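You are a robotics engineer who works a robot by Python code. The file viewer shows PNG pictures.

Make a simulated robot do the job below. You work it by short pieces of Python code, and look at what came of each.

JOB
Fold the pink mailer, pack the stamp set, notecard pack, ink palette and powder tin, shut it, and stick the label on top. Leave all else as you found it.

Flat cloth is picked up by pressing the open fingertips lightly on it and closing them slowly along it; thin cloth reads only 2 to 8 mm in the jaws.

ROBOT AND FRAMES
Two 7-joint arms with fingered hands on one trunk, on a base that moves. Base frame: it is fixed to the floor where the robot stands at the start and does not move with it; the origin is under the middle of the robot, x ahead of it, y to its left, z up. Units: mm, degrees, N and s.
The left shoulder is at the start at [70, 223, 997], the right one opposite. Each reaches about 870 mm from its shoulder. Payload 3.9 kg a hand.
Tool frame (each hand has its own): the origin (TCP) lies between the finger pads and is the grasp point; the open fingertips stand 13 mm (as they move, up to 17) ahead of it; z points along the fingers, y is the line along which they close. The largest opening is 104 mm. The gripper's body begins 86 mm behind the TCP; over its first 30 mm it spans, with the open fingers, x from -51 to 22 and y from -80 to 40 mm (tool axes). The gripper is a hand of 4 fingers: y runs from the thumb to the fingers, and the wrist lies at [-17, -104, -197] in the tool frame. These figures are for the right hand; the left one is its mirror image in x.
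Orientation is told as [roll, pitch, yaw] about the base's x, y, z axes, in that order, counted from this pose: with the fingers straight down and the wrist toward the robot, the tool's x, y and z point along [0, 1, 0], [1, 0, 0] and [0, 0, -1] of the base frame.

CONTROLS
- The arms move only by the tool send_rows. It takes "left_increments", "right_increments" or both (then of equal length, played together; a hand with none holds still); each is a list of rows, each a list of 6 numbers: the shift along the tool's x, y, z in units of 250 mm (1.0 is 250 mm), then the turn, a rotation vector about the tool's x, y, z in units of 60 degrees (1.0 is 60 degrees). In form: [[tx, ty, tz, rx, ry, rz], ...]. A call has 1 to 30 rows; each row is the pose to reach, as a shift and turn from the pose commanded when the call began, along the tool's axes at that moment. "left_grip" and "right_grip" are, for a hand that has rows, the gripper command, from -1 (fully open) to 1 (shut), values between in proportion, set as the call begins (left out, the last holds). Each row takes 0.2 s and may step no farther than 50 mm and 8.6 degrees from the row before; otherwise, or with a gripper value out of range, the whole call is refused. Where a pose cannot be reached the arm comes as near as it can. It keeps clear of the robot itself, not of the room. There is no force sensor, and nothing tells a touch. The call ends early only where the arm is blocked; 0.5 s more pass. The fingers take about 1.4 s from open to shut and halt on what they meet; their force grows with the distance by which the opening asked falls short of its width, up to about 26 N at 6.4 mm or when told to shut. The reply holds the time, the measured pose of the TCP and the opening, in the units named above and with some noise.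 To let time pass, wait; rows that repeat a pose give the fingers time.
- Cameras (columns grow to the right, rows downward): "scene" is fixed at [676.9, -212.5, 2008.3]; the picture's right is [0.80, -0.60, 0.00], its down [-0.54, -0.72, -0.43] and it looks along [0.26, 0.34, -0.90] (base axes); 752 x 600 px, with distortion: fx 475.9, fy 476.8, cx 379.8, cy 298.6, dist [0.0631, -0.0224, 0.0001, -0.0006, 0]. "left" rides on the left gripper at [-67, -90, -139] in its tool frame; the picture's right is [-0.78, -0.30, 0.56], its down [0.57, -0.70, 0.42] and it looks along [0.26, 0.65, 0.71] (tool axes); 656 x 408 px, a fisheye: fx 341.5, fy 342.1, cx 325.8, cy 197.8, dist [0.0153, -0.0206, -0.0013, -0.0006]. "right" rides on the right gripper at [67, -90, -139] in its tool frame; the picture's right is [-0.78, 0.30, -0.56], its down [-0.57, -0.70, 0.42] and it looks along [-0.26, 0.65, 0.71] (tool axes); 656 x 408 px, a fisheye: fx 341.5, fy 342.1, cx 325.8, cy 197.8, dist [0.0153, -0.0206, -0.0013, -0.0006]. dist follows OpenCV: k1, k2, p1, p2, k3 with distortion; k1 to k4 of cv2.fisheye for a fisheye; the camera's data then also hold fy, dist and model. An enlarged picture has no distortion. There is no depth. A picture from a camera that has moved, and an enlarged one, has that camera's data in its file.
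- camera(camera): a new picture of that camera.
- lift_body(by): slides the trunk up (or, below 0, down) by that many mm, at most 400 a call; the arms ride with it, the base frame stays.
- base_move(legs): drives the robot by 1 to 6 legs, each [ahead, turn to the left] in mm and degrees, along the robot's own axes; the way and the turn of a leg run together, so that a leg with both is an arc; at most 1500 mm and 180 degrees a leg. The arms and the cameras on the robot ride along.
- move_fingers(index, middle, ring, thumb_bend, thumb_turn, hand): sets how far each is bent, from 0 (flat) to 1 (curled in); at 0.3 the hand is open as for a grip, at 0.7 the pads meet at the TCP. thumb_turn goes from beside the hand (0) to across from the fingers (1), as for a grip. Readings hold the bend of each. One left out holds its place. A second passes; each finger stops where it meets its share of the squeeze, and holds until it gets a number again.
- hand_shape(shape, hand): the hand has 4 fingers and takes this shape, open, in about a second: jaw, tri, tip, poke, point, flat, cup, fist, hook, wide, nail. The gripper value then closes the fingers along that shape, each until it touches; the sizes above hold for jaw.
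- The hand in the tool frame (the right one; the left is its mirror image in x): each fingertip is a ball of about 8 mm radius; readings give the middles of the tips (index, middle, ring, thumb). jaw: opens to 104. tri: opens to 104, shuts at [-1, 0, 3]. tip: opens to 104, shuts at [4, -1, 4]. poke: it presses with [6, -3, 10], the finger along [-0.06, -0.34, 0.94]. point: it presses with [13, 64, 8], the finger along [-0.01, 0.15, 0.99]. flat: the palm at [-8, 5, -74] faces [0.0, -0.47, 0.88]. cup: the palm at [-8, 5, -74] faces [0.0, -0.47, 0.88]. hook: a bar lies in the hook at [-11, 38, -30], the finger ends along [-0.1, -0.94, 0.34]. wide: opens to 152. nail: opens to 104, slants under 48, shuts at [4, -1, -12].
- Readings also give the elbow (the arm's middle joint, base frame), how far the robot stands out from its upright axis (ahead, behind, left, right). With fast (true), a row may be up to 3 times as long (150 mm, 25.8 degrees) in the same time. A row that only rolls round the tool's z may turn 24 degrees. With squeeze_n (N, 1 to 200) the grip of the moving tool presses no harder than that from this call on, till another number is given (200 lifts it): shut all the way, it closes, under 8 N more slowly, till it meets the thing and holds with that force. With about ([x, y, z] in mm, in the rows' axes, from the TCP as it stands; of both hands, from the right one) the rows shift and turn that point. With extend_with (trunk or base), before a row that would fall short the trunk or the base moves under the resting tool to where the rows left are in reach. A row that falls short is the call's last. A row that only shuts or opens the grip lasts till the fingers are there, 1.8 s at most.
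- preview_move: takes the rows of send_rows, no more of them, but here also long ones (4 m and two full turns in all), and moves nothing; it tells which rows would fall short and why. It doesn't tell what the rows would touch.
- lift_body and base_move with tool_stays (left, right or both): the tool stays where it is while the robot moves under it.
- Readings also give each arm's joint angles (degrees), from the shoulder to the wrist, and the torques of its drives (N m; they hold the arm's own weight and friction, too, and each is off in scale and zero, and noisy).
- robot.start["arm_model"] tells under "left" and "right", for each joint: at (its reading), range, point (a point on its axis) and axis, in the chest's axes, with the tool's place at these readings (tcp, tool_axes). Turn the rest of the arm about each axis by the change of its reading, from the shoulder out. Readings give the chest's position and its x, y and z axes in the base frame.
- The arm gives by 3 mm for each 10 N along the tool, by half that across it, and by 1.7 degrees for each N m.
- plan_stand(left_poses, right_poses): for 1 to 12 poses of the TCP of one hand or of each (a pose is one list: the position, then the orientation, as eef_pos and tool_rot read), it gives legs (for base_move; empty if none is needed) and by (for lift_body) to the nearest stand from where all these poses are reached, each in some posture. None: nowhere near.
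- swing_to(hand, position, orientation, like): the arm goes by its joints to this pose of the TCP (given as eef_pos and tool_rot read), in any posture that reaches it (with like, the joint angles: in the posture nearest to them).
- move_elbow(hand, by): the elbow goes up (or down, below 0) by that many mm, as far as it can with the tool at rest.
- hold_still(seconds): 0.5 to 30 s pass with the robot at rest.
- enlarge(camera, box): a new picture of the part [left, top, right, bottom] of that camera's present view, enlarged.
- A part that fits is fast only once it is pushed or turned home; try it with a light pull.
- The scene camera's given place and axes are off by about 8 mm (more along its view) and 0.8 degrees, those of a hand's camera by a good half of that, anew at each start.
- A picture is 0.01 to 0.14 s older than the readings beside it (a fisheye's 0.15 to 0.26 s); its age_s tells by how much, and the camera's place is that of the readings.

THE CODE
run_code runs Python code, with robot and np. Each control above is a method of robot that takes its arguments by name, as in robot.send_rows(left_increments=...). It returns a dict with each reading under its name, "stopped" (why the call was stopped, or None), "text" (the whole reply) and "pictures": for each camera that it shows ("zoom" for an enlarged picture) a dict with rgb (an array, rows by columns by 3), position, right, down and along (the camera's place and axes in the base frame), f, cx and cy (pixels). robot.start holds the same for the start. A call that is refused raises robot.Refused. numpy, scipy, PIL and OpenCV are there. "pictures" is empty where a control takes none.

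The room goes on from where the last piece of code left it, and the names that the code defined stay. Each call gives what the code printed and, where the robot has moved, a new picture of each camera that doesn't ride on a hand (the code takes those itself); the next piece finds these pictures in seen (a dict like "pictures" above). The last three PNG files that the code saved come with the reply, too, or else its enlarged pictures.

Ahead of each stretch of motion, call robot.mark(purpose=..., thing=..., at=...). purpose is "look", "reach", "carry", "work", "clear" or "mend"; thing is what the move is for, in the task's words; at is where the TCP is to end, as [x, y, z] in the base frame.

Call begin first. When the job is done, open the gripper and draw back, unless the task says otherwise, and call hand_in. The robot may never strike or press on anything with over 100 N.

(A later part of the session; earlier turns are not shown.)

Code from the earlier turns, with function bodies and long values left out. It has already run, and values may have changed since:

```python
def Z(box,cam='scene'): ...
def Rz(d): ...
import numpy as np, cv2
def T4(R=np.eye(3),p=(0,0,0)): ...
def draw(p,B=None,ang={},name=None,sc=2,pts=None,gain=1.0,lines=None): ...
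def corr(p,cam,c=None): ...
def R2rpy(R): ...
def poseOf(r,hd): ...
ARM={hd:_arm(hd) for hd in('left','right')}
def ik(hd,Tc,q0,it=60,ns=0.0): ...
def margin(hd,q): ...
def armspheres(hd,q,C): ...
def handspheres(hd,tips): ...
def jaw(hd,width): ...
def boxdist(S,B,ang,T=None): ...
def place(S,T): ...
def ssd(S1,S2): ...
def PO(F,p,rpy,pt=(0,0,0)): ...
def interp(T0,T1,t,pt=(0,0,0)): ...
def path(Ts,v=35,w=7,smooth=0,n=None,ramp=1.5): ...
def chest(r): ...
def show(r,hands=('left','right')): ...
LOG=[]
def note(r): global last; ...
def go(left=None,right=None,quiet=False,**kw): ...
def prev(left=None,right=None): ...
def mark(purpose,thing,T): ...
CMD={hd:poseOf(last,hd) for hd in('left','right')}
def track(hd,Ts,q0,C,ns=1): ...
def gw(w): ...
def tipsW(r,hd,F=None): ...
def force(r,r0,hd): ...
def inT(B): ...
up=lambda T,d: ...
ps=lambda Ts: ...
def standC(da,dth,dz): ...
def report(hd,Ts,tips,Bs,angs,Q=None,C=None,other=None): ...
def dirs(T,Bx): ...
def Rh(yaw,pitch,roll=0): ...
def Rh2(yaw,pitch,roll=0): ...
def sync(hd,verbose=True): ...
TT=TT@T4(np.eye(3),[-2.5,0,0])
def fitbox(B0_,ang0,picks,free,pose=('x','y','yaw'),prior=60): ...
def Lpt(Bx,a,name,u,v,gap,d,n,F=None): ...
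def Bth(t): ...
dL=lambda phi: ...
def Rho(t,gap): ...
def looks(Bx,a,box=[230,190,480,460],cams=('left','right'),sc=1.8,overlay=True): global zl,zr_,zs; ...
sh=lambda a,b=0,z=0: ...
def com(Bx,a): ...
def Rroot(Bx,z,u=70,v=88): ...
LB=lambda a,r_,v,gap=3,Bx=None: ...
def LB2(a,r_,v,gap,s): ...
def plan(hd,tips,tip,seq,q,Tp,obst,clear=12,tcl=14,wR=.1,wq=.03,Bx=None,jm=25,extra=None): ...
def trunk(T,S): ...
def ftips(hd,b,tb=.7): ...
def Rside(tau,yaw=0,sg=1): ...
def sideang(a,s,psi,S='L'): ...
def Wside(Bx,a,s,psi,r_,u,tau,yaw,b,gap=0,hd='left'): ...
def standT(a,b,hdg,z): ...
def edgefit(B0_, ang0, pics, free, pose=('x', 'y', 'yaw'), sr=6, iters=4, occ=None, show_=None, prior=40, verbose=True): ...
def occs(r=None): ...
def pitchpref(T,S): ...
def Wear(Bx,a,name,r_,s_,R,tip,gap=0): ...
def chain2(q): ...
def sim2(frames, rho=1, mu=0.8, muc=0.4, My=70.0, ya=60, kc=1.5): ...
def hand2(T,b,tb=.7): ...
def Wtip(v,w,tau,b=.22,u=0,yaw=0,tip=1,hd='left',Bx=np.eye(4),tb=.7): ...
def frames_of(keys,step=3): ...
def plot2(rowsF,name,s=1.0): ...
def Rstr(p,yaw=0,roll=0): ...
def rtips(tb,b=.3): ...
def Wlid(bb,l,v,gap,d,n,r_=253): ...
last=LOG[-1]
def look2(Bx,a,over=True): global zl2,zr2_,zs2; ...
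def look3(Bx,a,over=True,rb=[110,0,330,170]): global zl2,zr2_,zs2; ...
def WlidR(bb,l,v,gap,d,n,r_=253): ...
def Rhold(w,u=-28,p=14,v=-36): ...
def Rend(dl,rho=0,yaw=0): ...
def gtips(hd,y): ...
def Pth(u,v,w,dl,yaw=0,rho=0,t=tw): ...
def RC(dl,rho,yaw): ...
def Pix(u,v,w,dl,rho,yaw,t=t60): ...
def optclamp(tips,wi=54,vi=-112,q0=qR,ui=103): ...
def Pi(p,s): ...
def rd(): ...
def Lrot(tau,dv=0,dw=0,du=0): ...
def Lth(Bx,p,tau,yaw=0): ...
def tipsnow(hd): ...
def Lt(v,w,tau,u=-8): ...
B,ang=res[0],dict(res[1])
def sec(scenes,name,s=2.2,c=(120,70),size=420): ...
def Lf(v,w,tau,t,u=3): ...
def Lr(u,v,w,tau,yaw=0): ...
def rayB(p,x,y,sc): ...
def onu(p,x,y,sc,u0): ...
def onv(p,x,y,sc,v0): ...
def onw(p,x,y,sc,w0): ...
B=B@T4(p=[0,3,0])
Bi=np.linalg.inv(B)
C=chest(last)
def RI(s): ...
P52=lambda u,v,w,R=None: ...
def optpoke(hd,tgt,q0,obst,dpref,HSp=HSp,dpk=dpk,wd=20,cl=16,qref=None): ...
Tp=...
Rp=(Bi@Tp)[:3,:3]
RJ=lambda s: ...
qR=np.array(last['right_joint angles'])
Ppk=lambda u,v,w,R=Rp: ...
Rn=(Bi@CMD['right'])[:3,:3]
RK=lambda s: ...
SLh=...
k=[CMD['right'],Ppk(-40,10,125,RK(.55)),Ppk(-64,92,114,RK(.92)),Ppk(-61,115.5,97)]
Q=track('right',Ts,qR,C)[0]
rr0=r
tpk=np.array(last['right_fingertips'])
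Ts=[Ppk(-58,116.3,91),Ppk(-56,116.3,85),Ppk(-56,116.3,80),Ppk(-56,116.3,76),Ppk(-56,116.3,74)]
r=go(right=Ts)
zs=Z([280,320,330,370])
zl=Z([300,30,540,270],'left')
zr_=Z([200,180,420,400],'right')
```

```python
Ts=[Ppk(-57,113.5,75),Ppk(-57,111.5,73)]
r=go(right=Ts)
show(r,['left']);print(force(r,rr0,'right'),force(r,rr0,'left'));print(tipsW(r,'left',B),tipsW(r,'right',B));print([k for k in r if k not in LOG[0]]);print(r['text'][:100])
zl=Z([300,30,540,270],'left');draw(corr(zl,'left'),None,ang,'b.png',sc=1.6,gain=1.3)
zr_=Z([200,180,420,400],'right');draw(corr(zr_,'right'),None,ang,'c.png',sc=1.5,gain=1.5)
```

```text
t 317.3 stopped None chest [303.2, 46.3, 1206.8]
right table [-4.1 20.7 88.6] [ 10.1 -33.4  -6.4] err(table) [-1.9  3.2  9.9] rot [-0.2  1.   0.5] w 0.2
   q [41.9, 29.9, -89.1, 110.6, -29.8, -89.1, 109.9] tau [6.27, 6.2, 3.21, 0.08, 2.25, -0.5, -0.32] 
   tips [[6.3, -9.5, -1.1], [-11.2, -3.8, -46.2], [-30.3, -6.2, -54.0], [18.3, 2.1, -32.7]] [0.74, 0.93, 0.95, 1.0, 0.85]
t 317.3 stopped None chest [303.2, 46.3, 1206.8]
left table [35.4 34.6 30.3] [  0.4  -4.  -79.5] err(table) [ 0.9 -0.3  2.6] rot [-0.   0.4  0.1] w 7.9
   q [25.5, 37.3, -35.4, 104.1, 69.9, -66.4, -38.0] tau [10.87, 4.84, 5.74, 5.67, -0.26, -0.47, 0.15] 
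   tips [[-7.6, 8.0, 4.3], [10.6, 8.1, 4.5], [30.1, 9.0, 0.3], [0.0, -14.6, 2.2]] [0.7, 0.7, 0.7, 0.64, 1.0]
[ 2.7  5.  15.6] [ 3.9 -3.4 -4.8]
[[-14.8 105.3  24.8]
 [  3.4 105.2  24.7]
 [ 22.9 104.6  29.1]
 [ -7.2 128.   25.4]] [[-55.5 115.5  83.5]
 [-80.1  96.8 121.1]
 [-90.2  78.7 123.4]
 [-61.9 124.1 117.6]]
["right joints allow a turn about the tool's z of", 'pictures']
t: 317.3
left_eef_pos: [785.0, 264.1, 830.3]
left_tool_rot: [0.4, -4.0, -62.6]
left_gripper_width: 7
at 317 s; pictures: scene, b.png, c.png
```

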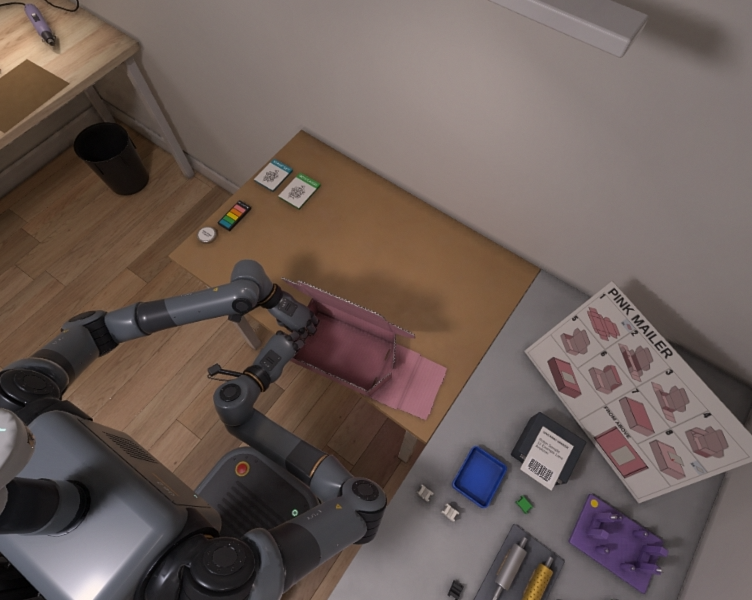

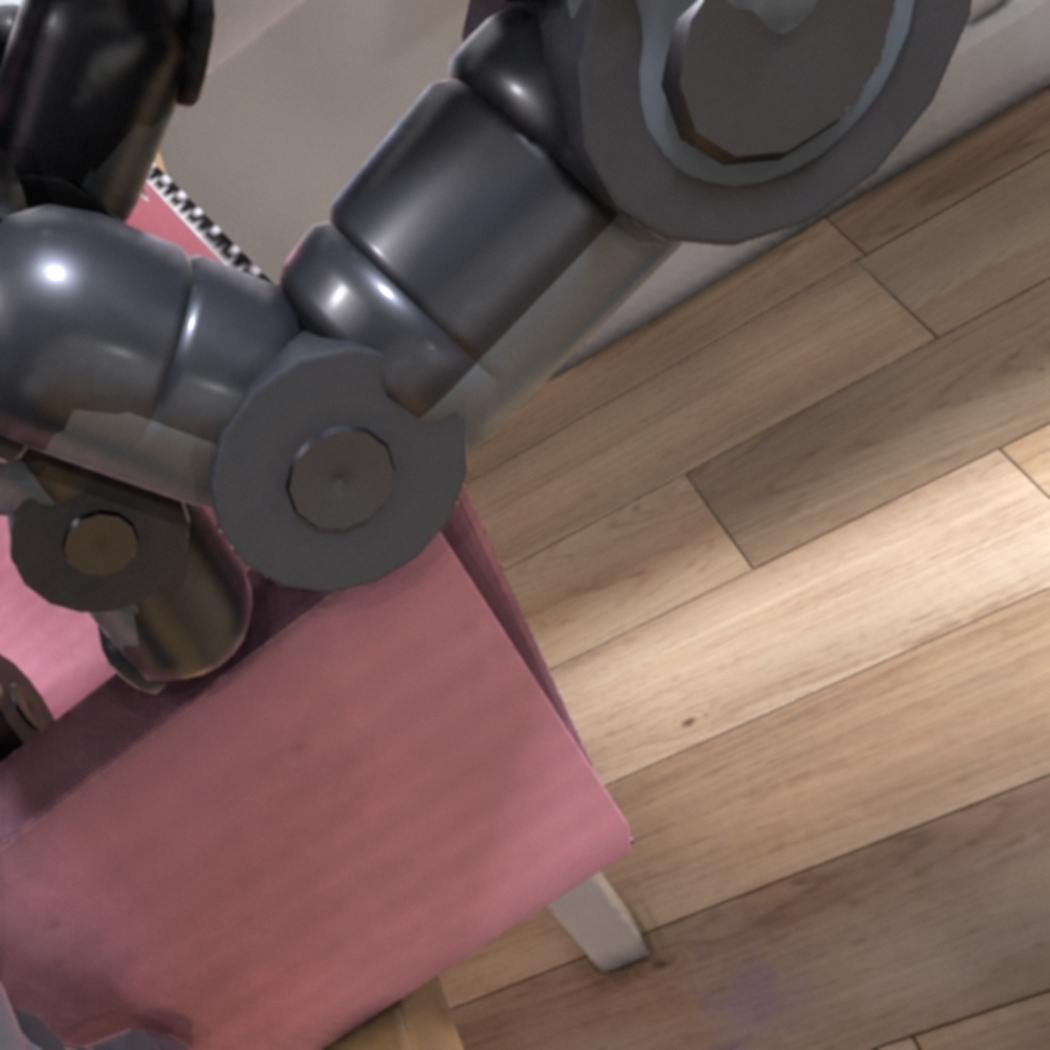

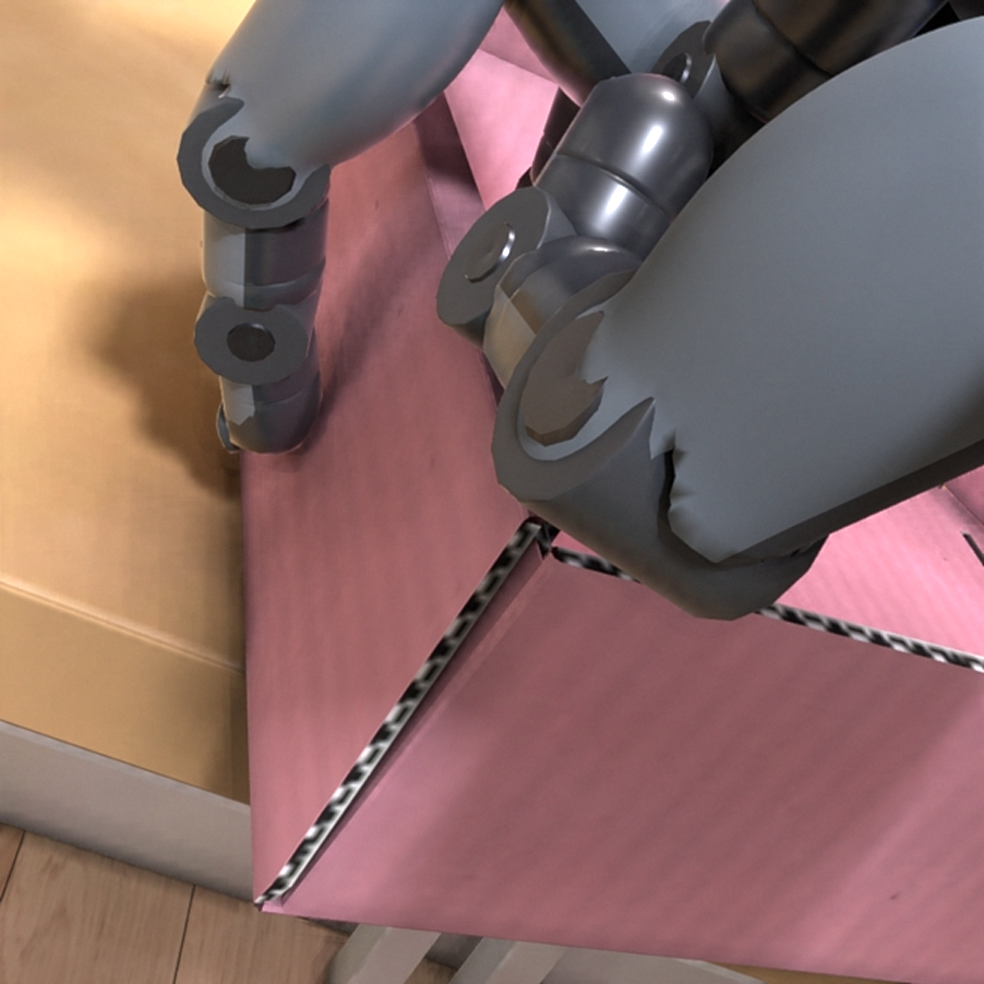

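```python
print([r_['t'] for r_ in LOG if any(w in r_['text'].lower() for w in ('click','heard','sound'))])
print(set(l.split(':')[0] for r_ in LOG for l in r_['text'].split('\n')))
zl=Z([270,150,370,250],'left');draw(corr(zl,'left'),None,ang,'b.png',sc=1.4,gain=1.6)
zs=Z([295,295,335,345]);draw(corr(zs,'scene'),None,ang,'a.png',sc=1.5,gain=1.9)
```

```text
[]
{'left_elbow', 'trunk travel left (down, up)', 'chest axes', "right joints allow a turn about the tool's z of", 'chest position', 'right_joint angles', 'right_elbow', "left joints allow a turn about the tool's z of", 'right_joint torques', 'left_gripper_width', 'left_bend', 'left_eef_pos', 'right_eef_pos', 'left_shape', 'right_gripper_width', 'right_fingertips', 'right_shape', 'left_joint angles', 'stands out', 'right_tool_rot', 'left_tool_rot', 't', 'left_joint torques', 'robot x, y, heading', 'left_fingertips', 'right_bend'}
at 317 s; pictures: b.png, a.png
```

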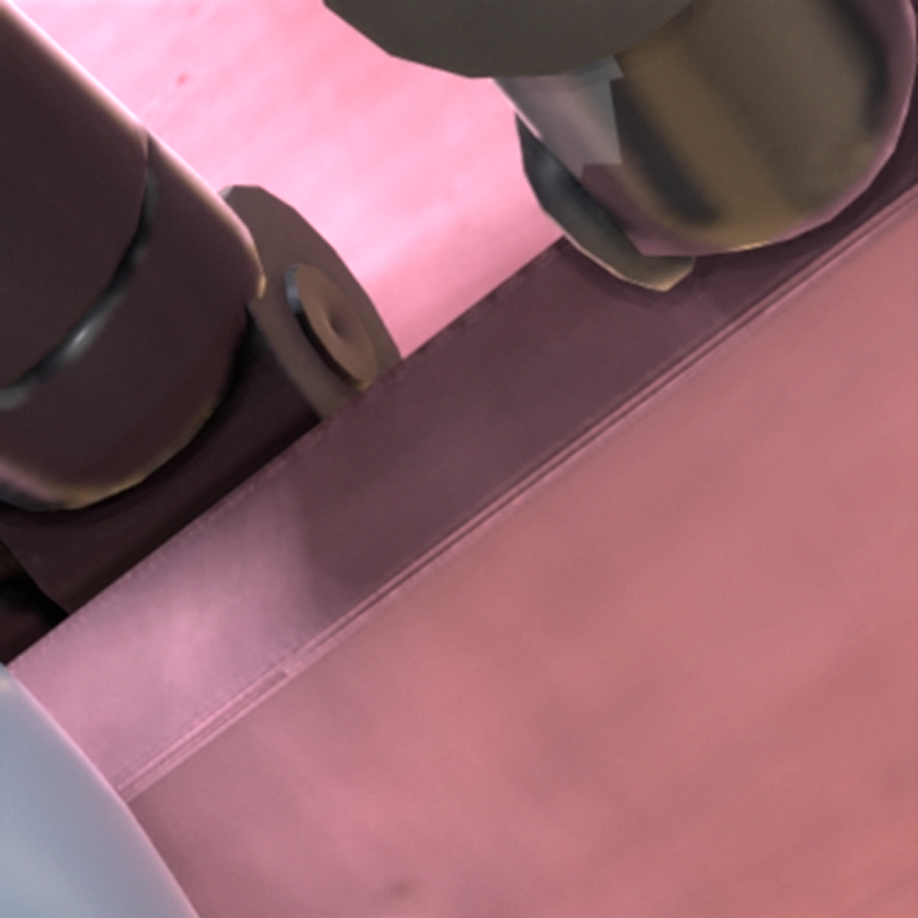

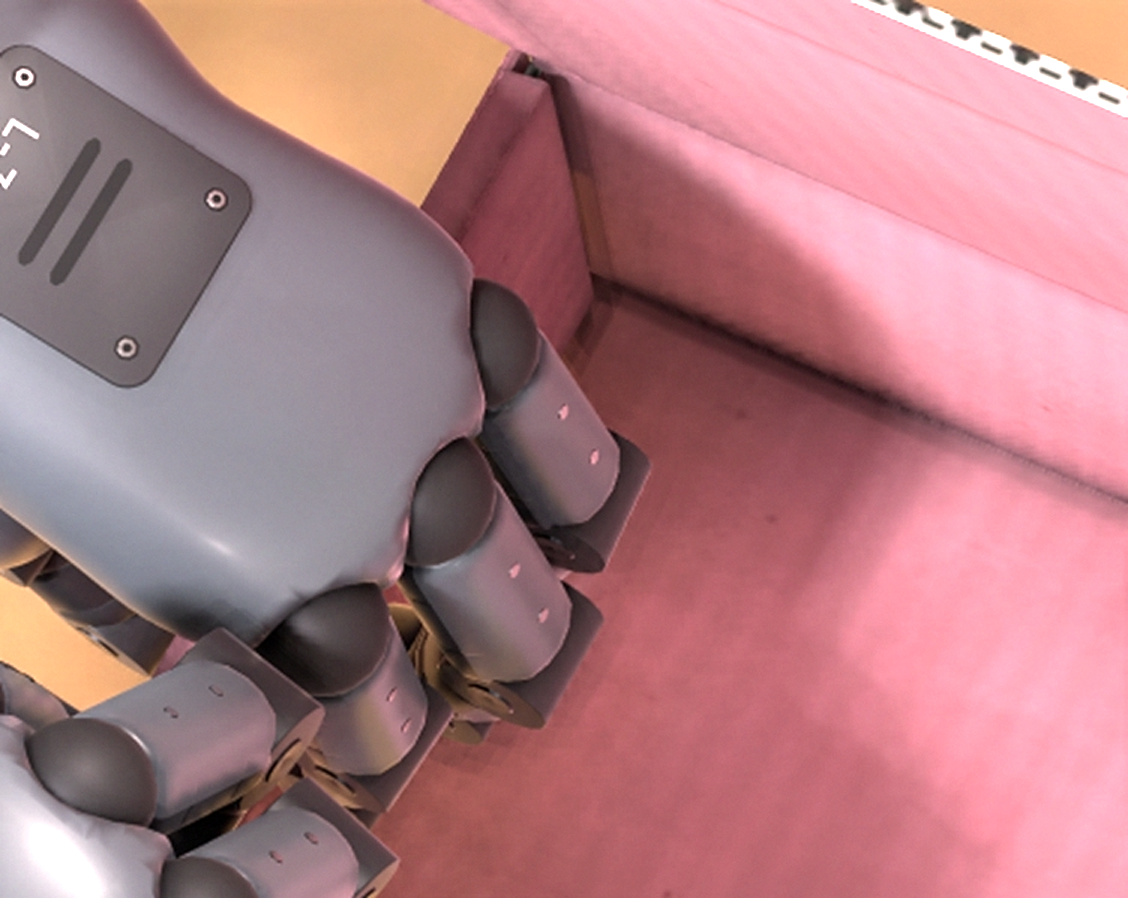

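```python
Tup=Ppk(-66,105,104)
mark('clear','pink mailer left inner wall',Tup)
r=go(right=path([CMD['right'],Ppk(-58,113,90),Tup],n=3),quiet=True)
r=go(left=[up(CMD['left'],2.5)]*2,left_grip=gw(22),squeeze_n=200)
print(tipsW(r,'left',B))
zl=Z([270,100,470,300],'left');draw(corr(zl,'left'),None,ang,'b.png',sc=1.4,gain=1.5)
zs=Z([275,295,345,375]);draw(corr(zs,'scene'),None,ang,'a.png',sc=1.5,gain=1.7)
zr_=Z([200,130,470,400],'right');draw(corr(zr_,'right'),None,ang,'c.png',sc=1.5,gain=1.5)
```

```text
t 319.5 stopped None chest [305.3, 46.3, 1207.3]
left table [34.5 33.4 31.5] [  0.1  -4.2 -79.4] err(table) [-0.  -1.5  1.3] rot [-0.2  0.1 -0. ] w 13.1
   q [25.5, 37.4, -35.3, 104.5, 69.9, -66.6, -37.6] tau [12.86, 3.68, 6.9, 5.73, -0.31, 0.41, 0.03] 
   tips [[-8.5, 11.4, 4.0], [10.7, 10.2, 2.9], [30.5, 13.5, -1.4], [0.3, -17.8, 2.1]] [0.68, 0.68, 0.67, 0.62, 1.0]
[[-16.8 100.9  26.6]
 [  2.4 102.2  27.7]
 [ 22.2  99.2  32.2]
 [ -8.  130.2  26.4]]
at 320 s; pictures: scene, b.png, a.png, c.png
```

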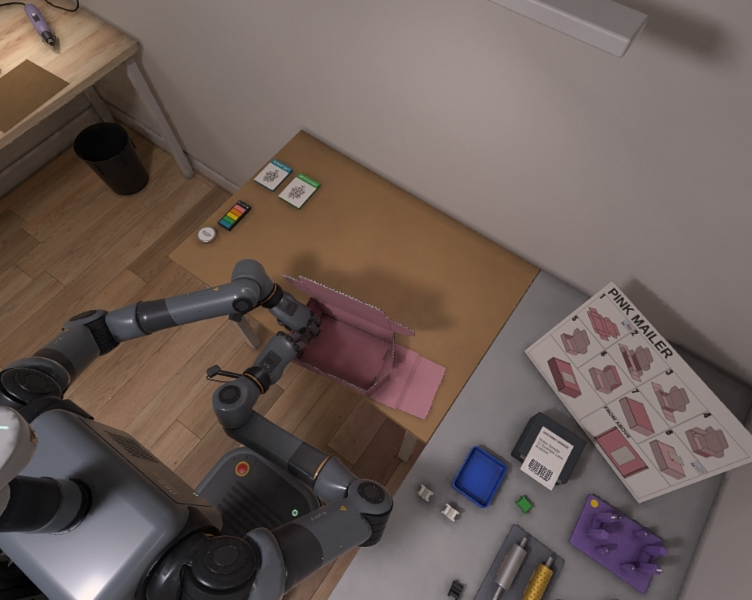

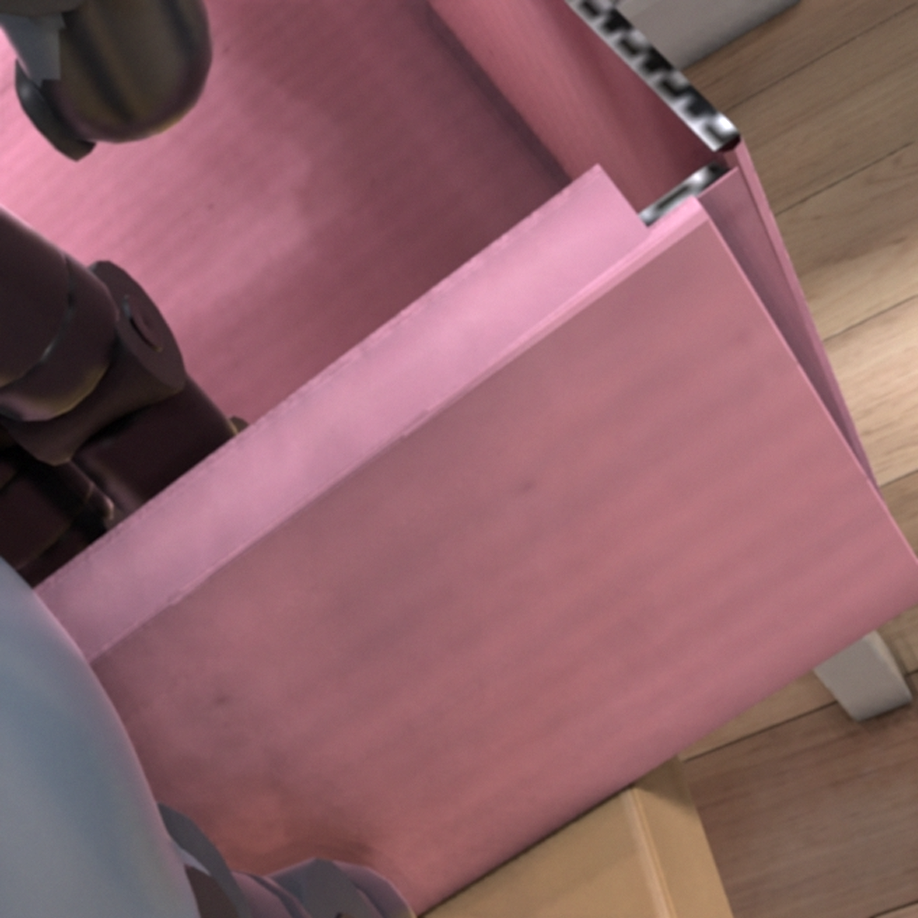

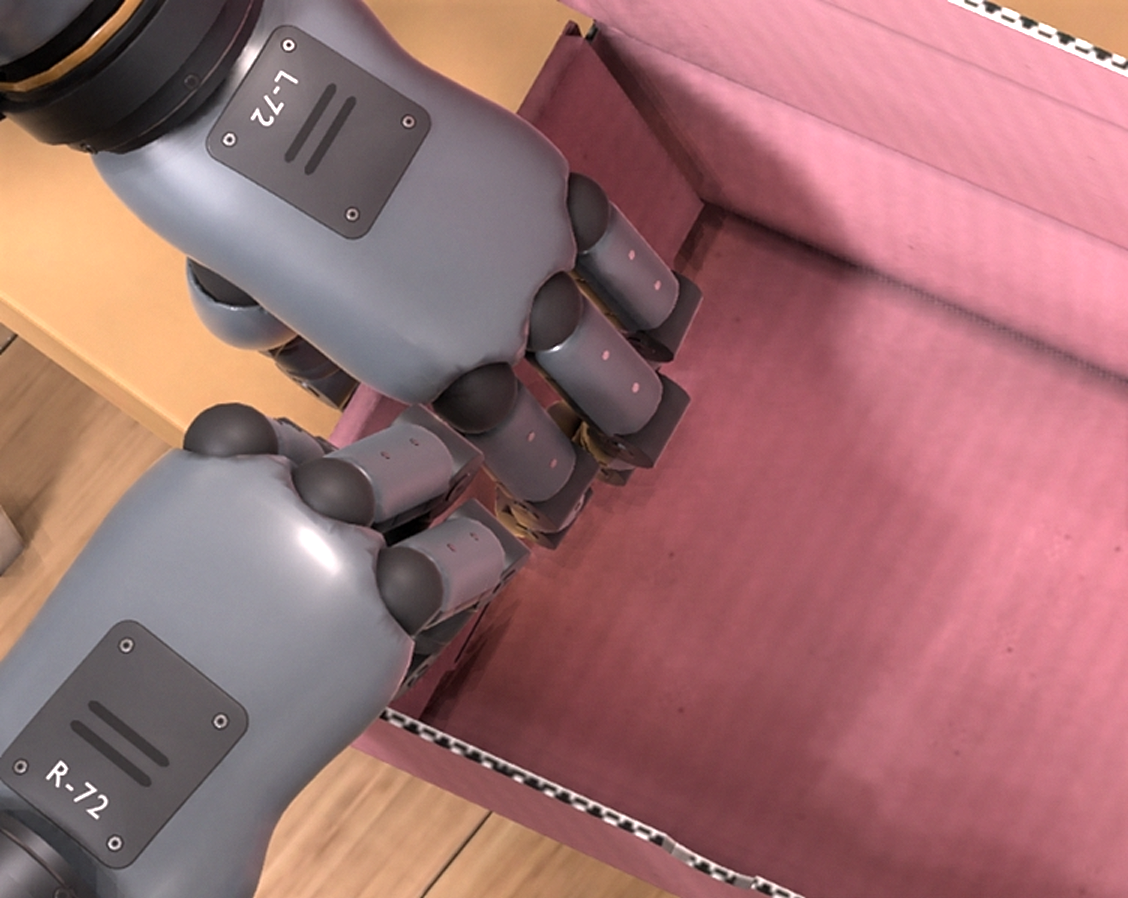

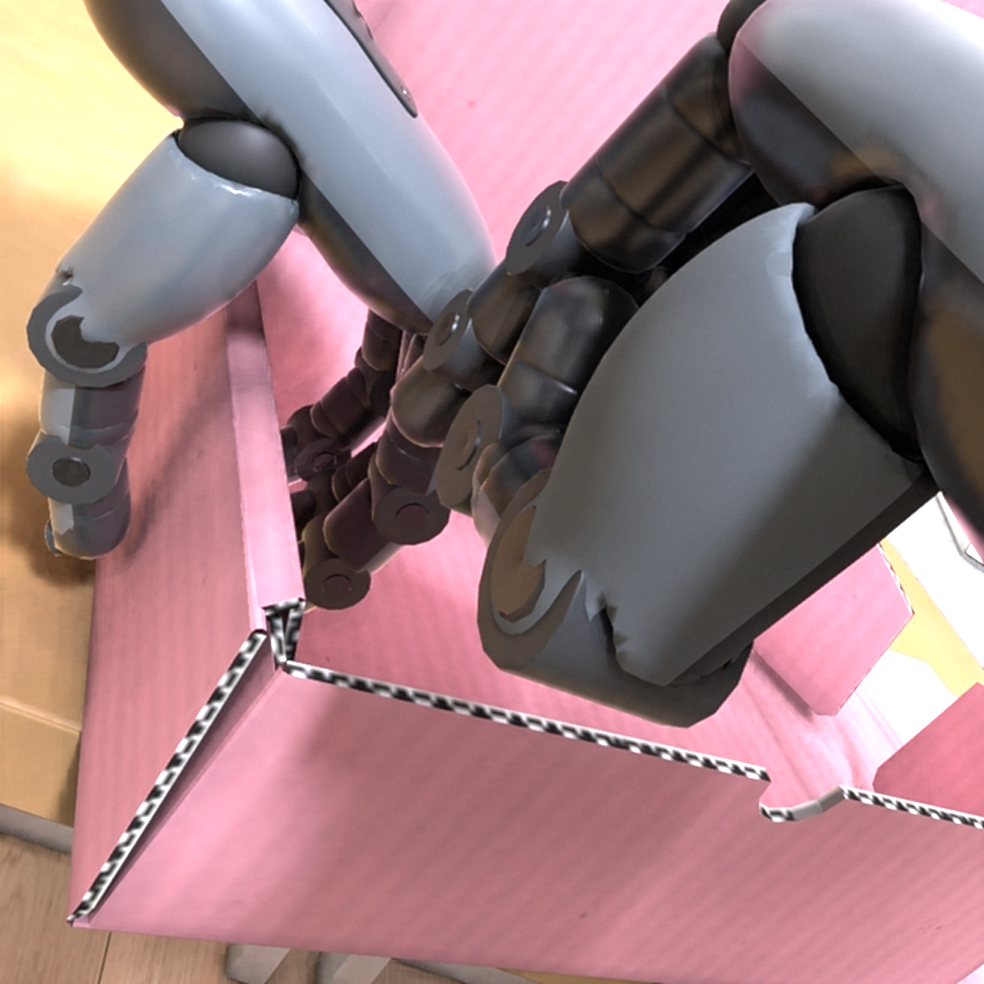

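```python
C=chest(last);Ci=np.linalg.inv(C);qL=np.array(last['left_joint angles']);qR=np.array(last['right_joint angles'])
print(inT(B),ARM['left']['rng'].tolist())
def Bat(a,b,yaw): return TT@T4(Rz(yaw),[a,b,1.7])
RL=Bi@CMD['left'];RR=Bi@CMD['right']
for (a_,b_,y_) in ((52,-20,-8),(52,-50,-8),(52,-78,-8),(50,10,-6)):
    Bn=Bat(a_,b_,y_);ql,e1=ik('left',Ci@Bn@RL,qL,ns=1);qr,e2=ik('right',Ci@Bn@RR,qR,ns=1)
    S1=np.vstack([place(handspheres('left',jaw('left',8)),Bn@RL),armspheres('left',ql,C)]);S2=np.vstack([place(handspheres('right',tpk),Bn@Ppk(-56,116,84).__class__(4*[0]).shape[0]*0+Bn@Bi@Ppk(-56,116,84)) if 0 else place(handspheres('right',tpk),Bn@Bi@Ppk(-56,116,84)),armspheres('right',qr,C)])
    print((a_,b_,y_),round(e1),round(margin('left',ql)),ql.round(0),round(e2),round(margin('right',qr)),qr.round(0),round(ssd(S1,S2)))
    for v,w,tau in ((-124,34,18),(-118,30,4),(-170,54,40)):
        T=PO(Bn,[-8,v,w],Rside(tau,0,-1),jaw('right',46)[3]);q,e=ik('right',Ci@T,np.array([20,35,-28,103,80,-61,-47.]),ns=1);q2,e2=ik('right',Ci@T,np.array([20,50,-50,90,-80,-61,47.]),ns=1);print('   R side',round(e),round(margin('right',q)),q.round(0),'|',round(e2),round(margin('right',q2)),q2.round(0))
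print(Rside(20,0,-1).round(2))
```

```text
(array([ 63.2, -75.8,   1.7]), array([ 0. ,  0. , 10.5])) [[-66.0, 170.0], [-23.0, 147.0], [-147.0, 147.0], [2.0, 144.0], [-164.0, 164.0], [-115.0, 115.0], [-172.0, 172.0]]
(52, -20, -8) 0 37 [ 34.  39. -33.  89.  88. -78. -66.] 0 7 [  45.    5.  -83.   89.  -25. -108.  109.] 6
   R side 0 40 [ 19.  38. -25. 104.  85. -64. -53.] | 0 16 [  88.   59. -131.  101.   37.   28.   35.]
   R side 0 39 [ 26.  38. -35. 105.  72. -68. -40.] | 0 37 [ 60.  60. -79. 107. 100. -35. -37.]
   R side 0 45 [ 10.  38.  -9.  97. 112. -70. -75.] | 0 55 [ 18.  52. -38.  80. -38.  60.  75.]
(52, -50, -8) 0 38 [ 35.  37. -35.  89.  86. -77. -63.] 0 7 [  43.   10.  -83.   95.  -26. -108.  108.] 6
   R side 0 40 [ 17.  41. -23. 104.  89. -66. -56.] | 0 21 [  83.   64. -126.   98.   24.   31.   43.]
   R side 0 39 [ 24.  41. -32. 105.  75. -69. -43.] | 0 37 [ 62.  64. -82. 107. 107. -34. -44.]
   R side 0 42 [ 10.  39.  -7.  95. 114. -73. -77.] | 0 50 [ 16.  51. -33.  77. -41.  65.  75.]
(52, -78, -8) 0 39 [ 37.  34. -37.  89.  84. -76. -60.] 0 7 [  42.   16.  -83.  101.  -26. -108.  108.] 6
   R side 0 41 [ 16.  43. -20. 103.  92. -68. -59.] | 0 29 [  76.   69. -118.   95.   11.   34.   51.]
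   R side 0 39 [ 22.  43. -29. 105.  78. -70. -46.] | 0 38 [ 64.  68. -85. 106. 115. -34. -51.]
   R side 0 38 [ 10.  41.  -4.  92. 116. -77. -79.] | 0 45 [ 14.  51. -29.  74. -43.  70.  75.]
(50, 10, -6) 0 37 [ 31.  43. -31.  91.  89. -78. -66.] 0 8 [  46.    1.  -84.   85.  -24. -107.  109.] 6
   R side 0 41 [ 21.  35. -28. 103.  83. -64. -52.] | 0 12 [  93.   52. -135.  101.   47.   29.   29.]
   R side 0 41 [ 28.  35. -37. 103.  71. -68. -39.] | 0 39 [ 60.  56. -78. 105.  97. -37. -35.]
   R side 0 46 [ 13.  36. -12.  97. 110. -69. -74.] | 0 58 [ 23.  52. -46.  80. -34.  57.  73.]
[[-1.   0.   0. ]
 [ 0.   0.9  0.3]
 [ 0.   0.3 -0.9]]
at 320 s; pictures: none, as the robot has not moved
```

```python
Bold=B.copy();Bn=Bat(57,-28,-9)
TLn=Bn@Bi@up(CMD['left'],-1);ql,e1=ik('left',Ci@TLn,qL,ns=1)
SLn=np.vstack([place(handspheres('left',jaw('left',10)),TLn),armspheres('left',ql,C)])
B=Bn;Bi=np.linalg.inv(B);HSp=handspheres('right',tpk)
qp,Tp,c,rp=optpoke('right',np.array([-60,116,84]),qR,SLn,np.array([.15,.0,-.98]),HSp=HSp,cl=14);print(qp.round(0),round(c),rp,R2rpy((Bi@Tp)[:3,:3]))
Rp2=(Bi@Tp)[:3,:3]
TRn=PO(B,[-66,110,103],Rp2,tpk[0])
TLs=path([CMD['left'],TLn],n=7);TRs=path([CMD['right'],TRn],n=7)
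QL=track('left',TLs,qL,C)[0];QR=track('right',TRs,qR,C)[0]
for i in range(7):
    S1=np.vstack([place(handspheres('left',jaw('left',10)),TLs[i]),armspheres('left',QL[i],C)]);S2=np.vstack([place(HSp,TRs[i]),armspheres('right',QR[i],C)])
    Bx=TLs[i]@np.linalg.inv(TLn)@Bn
    print(round(ssd(S1,S2)),round(min(v.min() for v in boxdist(S2,Bx,ang).values())),round(margin('left',QL[i])),round(margin('right',QR[i])))
_=prev(left=TLs,right=TRs)
B=Bold;Bi=np.linalg.inv(B)
```

```text
[ 28.  -2. -71.  80. -47. -94. 102.] 9 (array([-60., 116.,  84.]), array([ 0.3,  0.1, -1. ]), 12, 18) [ 11.8 -35.  -17.1]
25 20 40 22
24 20 43 19
24 20 44 16
24 19 42 13
24 19 39 11
24 19 37 10
23 19 36 9
every row is in reach
at 320 s; pictures: scene
```

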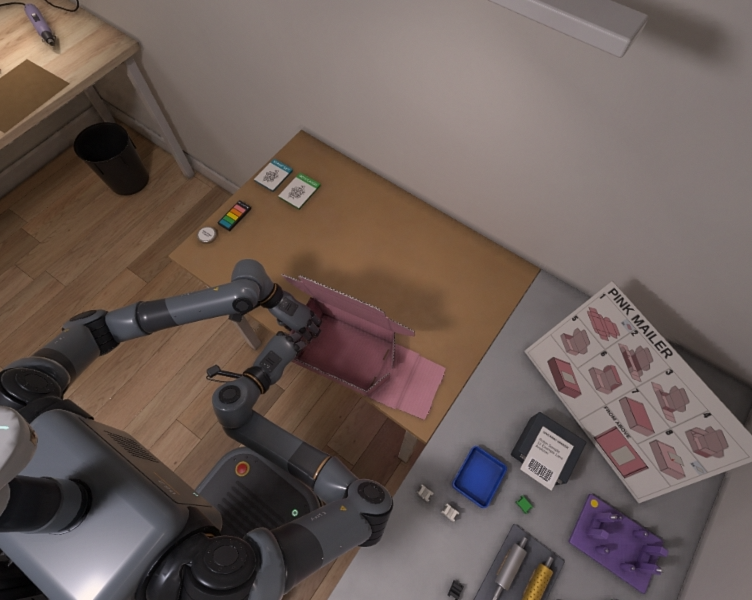

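```python
Bn=Bat(57,-42,-9)
TLn=Bn@Bi@up(CMD['left'],0)
Rp2=Rz(3)@Rp2
TRn=PO(Bn,[-66,111,102],Rp2,tpk[0])
mark('carry','pink mailer',TLn)
TLs=[CMD['left']]*2+path([CMD['left'],TLn],n=8);TRs=[CMD['right']]*2+path([CMD['right'],TRn],n=8)
r=go(left=TLs,right=TRs,left_grip=1)
B=Bn;Bi=np.linalg.inv(B)
print(tipsW(r,'left',B),tipsW(r,'right',B))
zs=Z([230,220,470,450])
Bn,an=edgefit(B,ang,[(zs,'scene')],['F','B','lid'],sr=8,occ=occs())[:2]
print(inT(Bn),{k:round(float(v)) for k,v in an.items()})
draw(corr(zs,'scene'),Bn,an,'a.png',sc=1.8,gain=1.3)
zr_=Z([200,130,470,400],'right');draw(corr(zr_,'right'),Bn,an,'c.png',sc=1.5,gain=1.5)
zl=Z([270,60,510,300],'left');draw(corr(zl,'left'),None,ang,'b.png',sc=1.4,gain=1.5)
```

```text
t 323.4 stopped None chest [306.1, 46.9, 1206.3]
left table [65.5 72.3 30.5] [ -0.1  -4.4 -99. ] err(table) [-1.4  0.4  0.3] rot [-0.4 -0.1  0.1] w 10.0
   q [35.9, 36.1, -33.9, 86.3, 86.7, -79.1, -65.4] tau [14.98, 5.32, 7.54, 6.54, 0.05, 0.29, 0.04] 
   tips [[-8.5, 12.2, 3.9], [11.5, 11.7, 3.1], [30.5, 13.5, -1.4], [0.0, -7.1, 0.3]] [0.67, 0.67, 0.67, 0.67, 1.0]
right table [ 19.2  69.2 107.9] [ 11.8 -34.6 -23. ] err(table) [1.2 0.1 0. ] rot [0.4 0.1 0. ] w 0.2
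   q [44.5, 10.1, -84.4, 93.6, -26.7, -104.2, 110.8] tau [13.8, -4.02, 9.59, 4.12, -1.33, -0.21, 0.05] 
   tips [[7.6, 1.1, 3.9], [-11.2, -3.8, -46.2], [-30.3, -6.2, -54.0], [6.2, -2.8, -39.8]] [0.71, 0.93, 0.95, 1.0, 1.0]
[[-18.  101.7  25.9]
 [  2.  102.3  26.6]
 [ 21.  100.8  31.2]
 [ -9.5 121.3  28. ]] [[-50.6 111.4 105. ]
 [-86.4  90.8 139.4]
 [-95.3  72.1 141.1]
 [-79.6 108.1 137.7]]
[202] med 0.68 {'x': (2.8, 1.5), 'y': (-1.8, 0.7), 'yaw': (2.0, 0.3), 'F': (85.0, 40.0), 'B': (81.3, 1.3), 'lid': (22.5, 1.6)}
(array([ 59.5, -44.3,   1.7]), array([ 0.,  0., -7.])) {'B': 81, 'lid': 23, 'eBL': 90, 'eBR': 85, 'F': 85, 'eFL': 90, 'eFR': 85, 'sL': 90, 'rL': 64, 'iL': 116, 'T': 0, 'sR': 0, 'fR': 0, 'fL': 0}
at 323 s; pictures: scene, a.png, c.png, b.png
```

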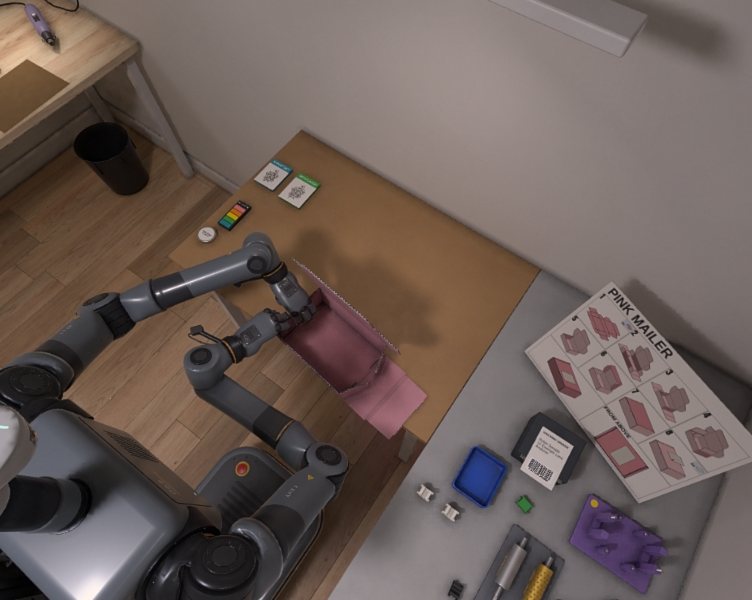

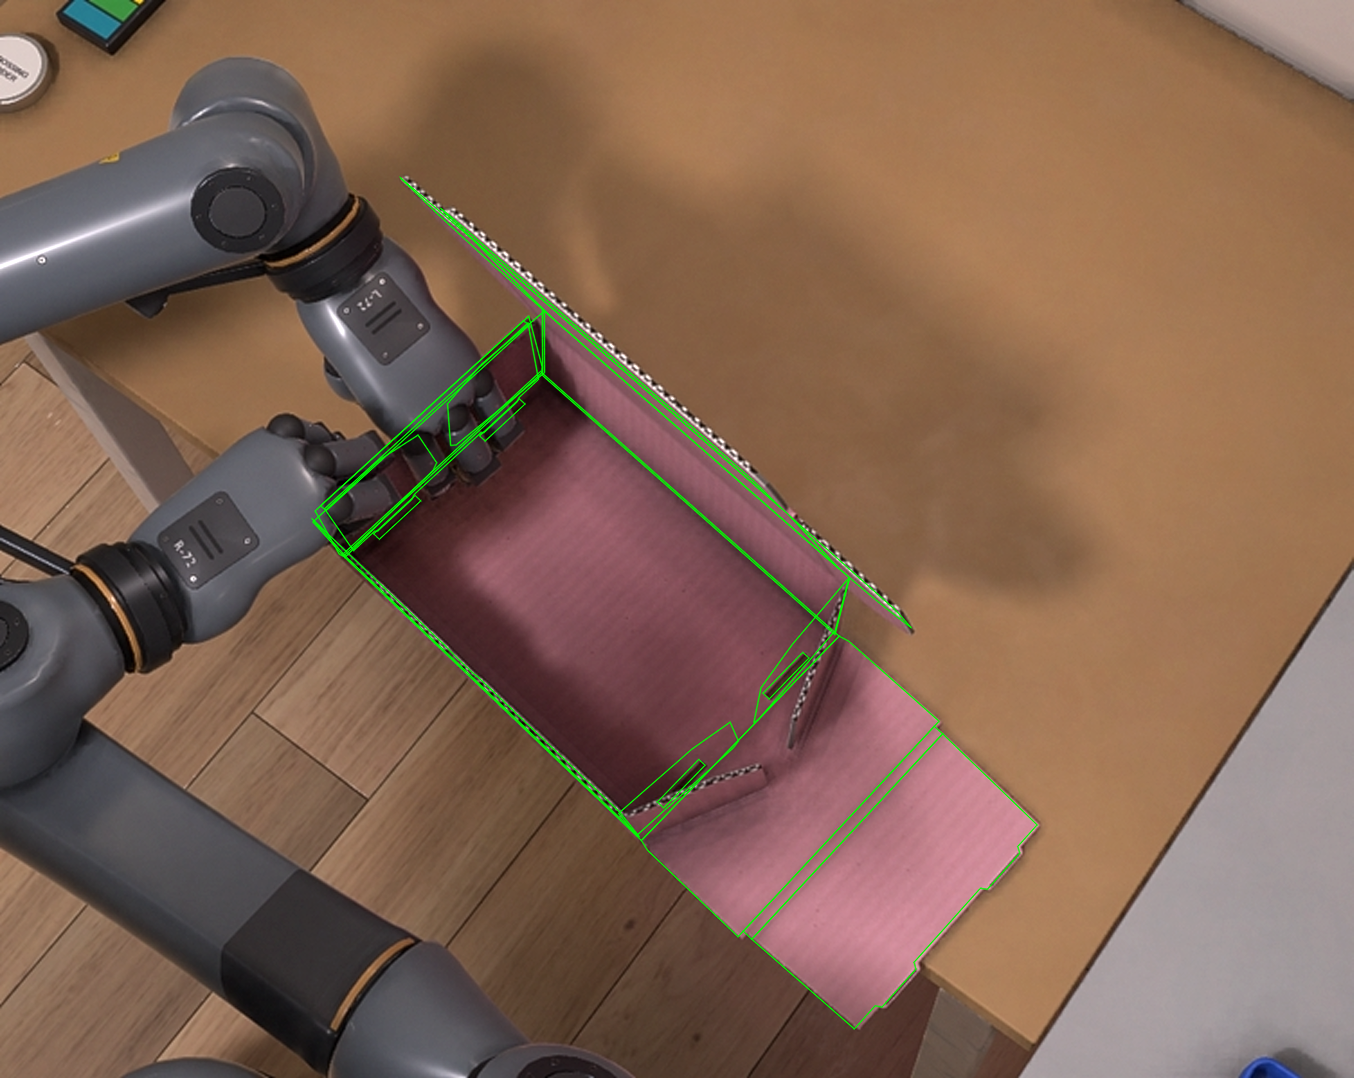

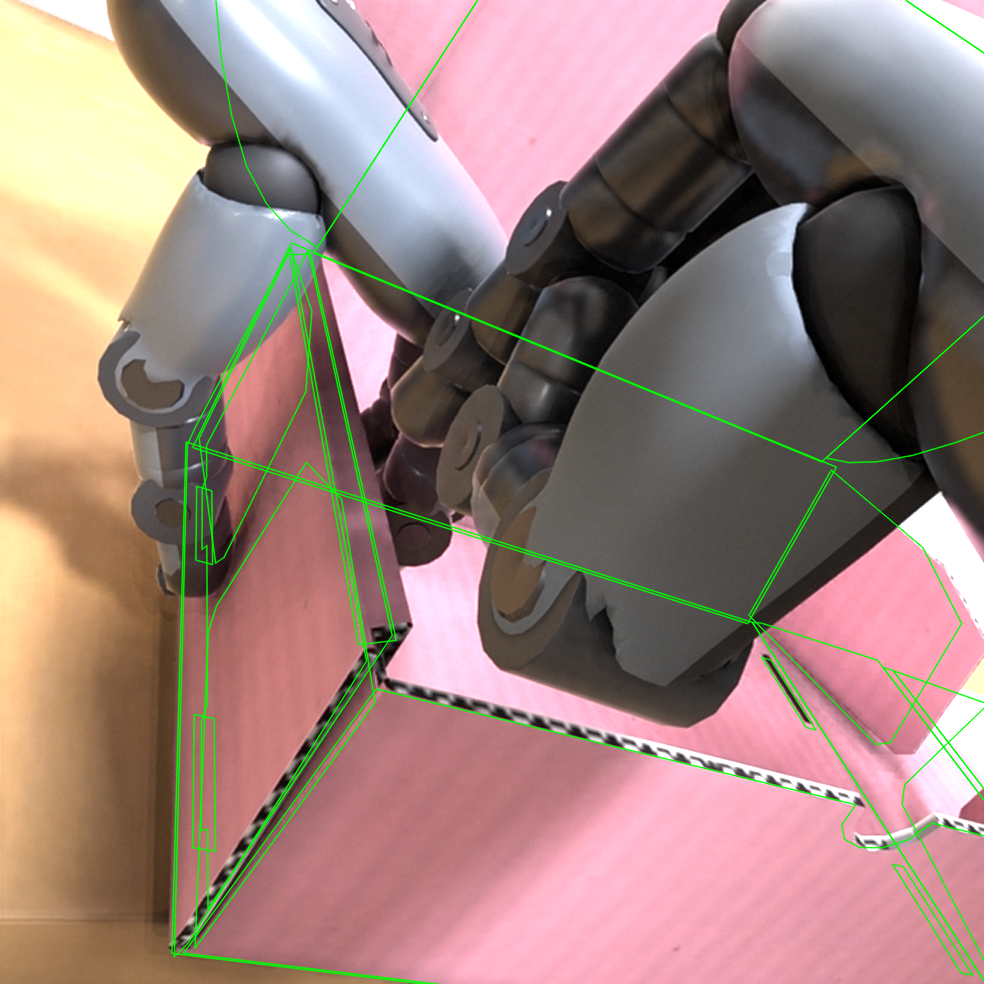

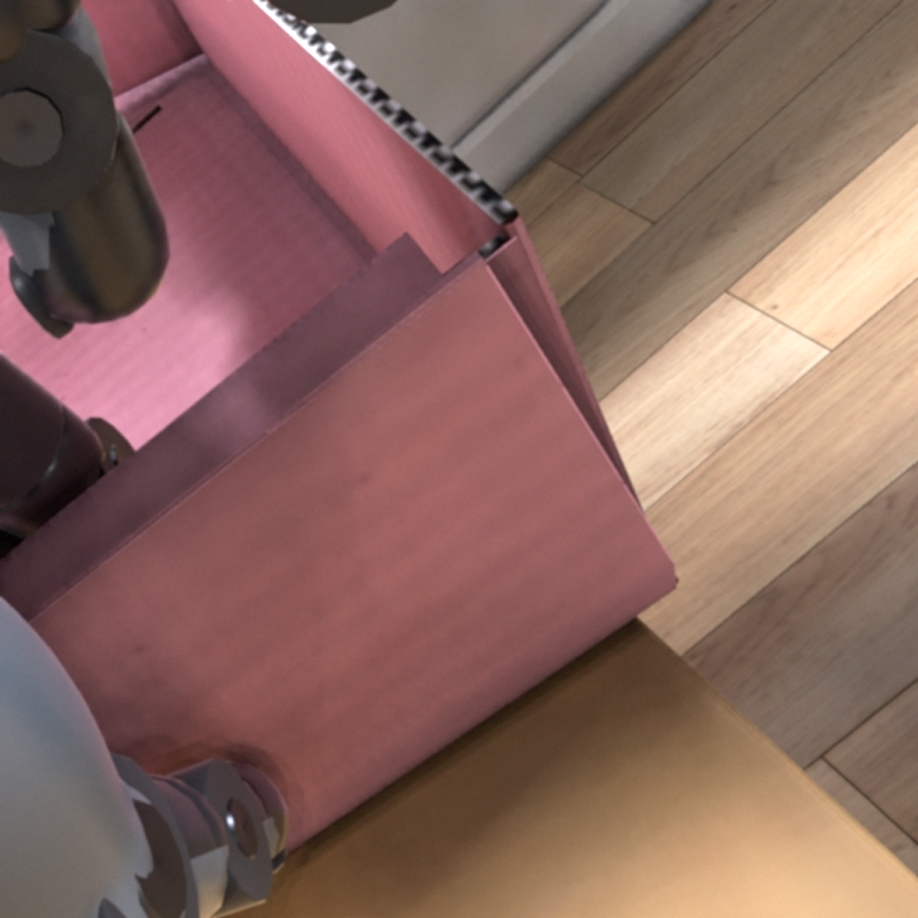

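```python
B=Bn;Bi=np.linalg.inv(B);ang=dict(an);ang.update(eBR=66,eFR=62)
print(tipsW(last,'left',B),tipsW(last,'right',B))
z1=Z([303,278,343,318]);draw(corr(z1,'scene'),B,ang,'a.png',sc=1.4,gain=1.8)
z2=Z([345,335,405,400]);draw(corr(z2,'scene'),B,ang,'b.png',sc=1.5,gain=1.5)
zr_=Z([380,150,656,408],'right');draw(corr(zr_,'right'),B,ang,'c.png',sc=1.5,gain=1.3)
```

```text
[[-17.1 104.3  25.9]
 [  2.9 104.1  26.6]
 [ 21.9 101.9  31.2]
 [ -7.9 123.4  28. ]] [[-49.3 115.1 105. ]
 [-85.8  95.8 139.4]
 [-95.4  77.4 141.1]
 [-78.5 112.8 137.7]]
at 323 s; pictures: a.png, b.png, c.png
```

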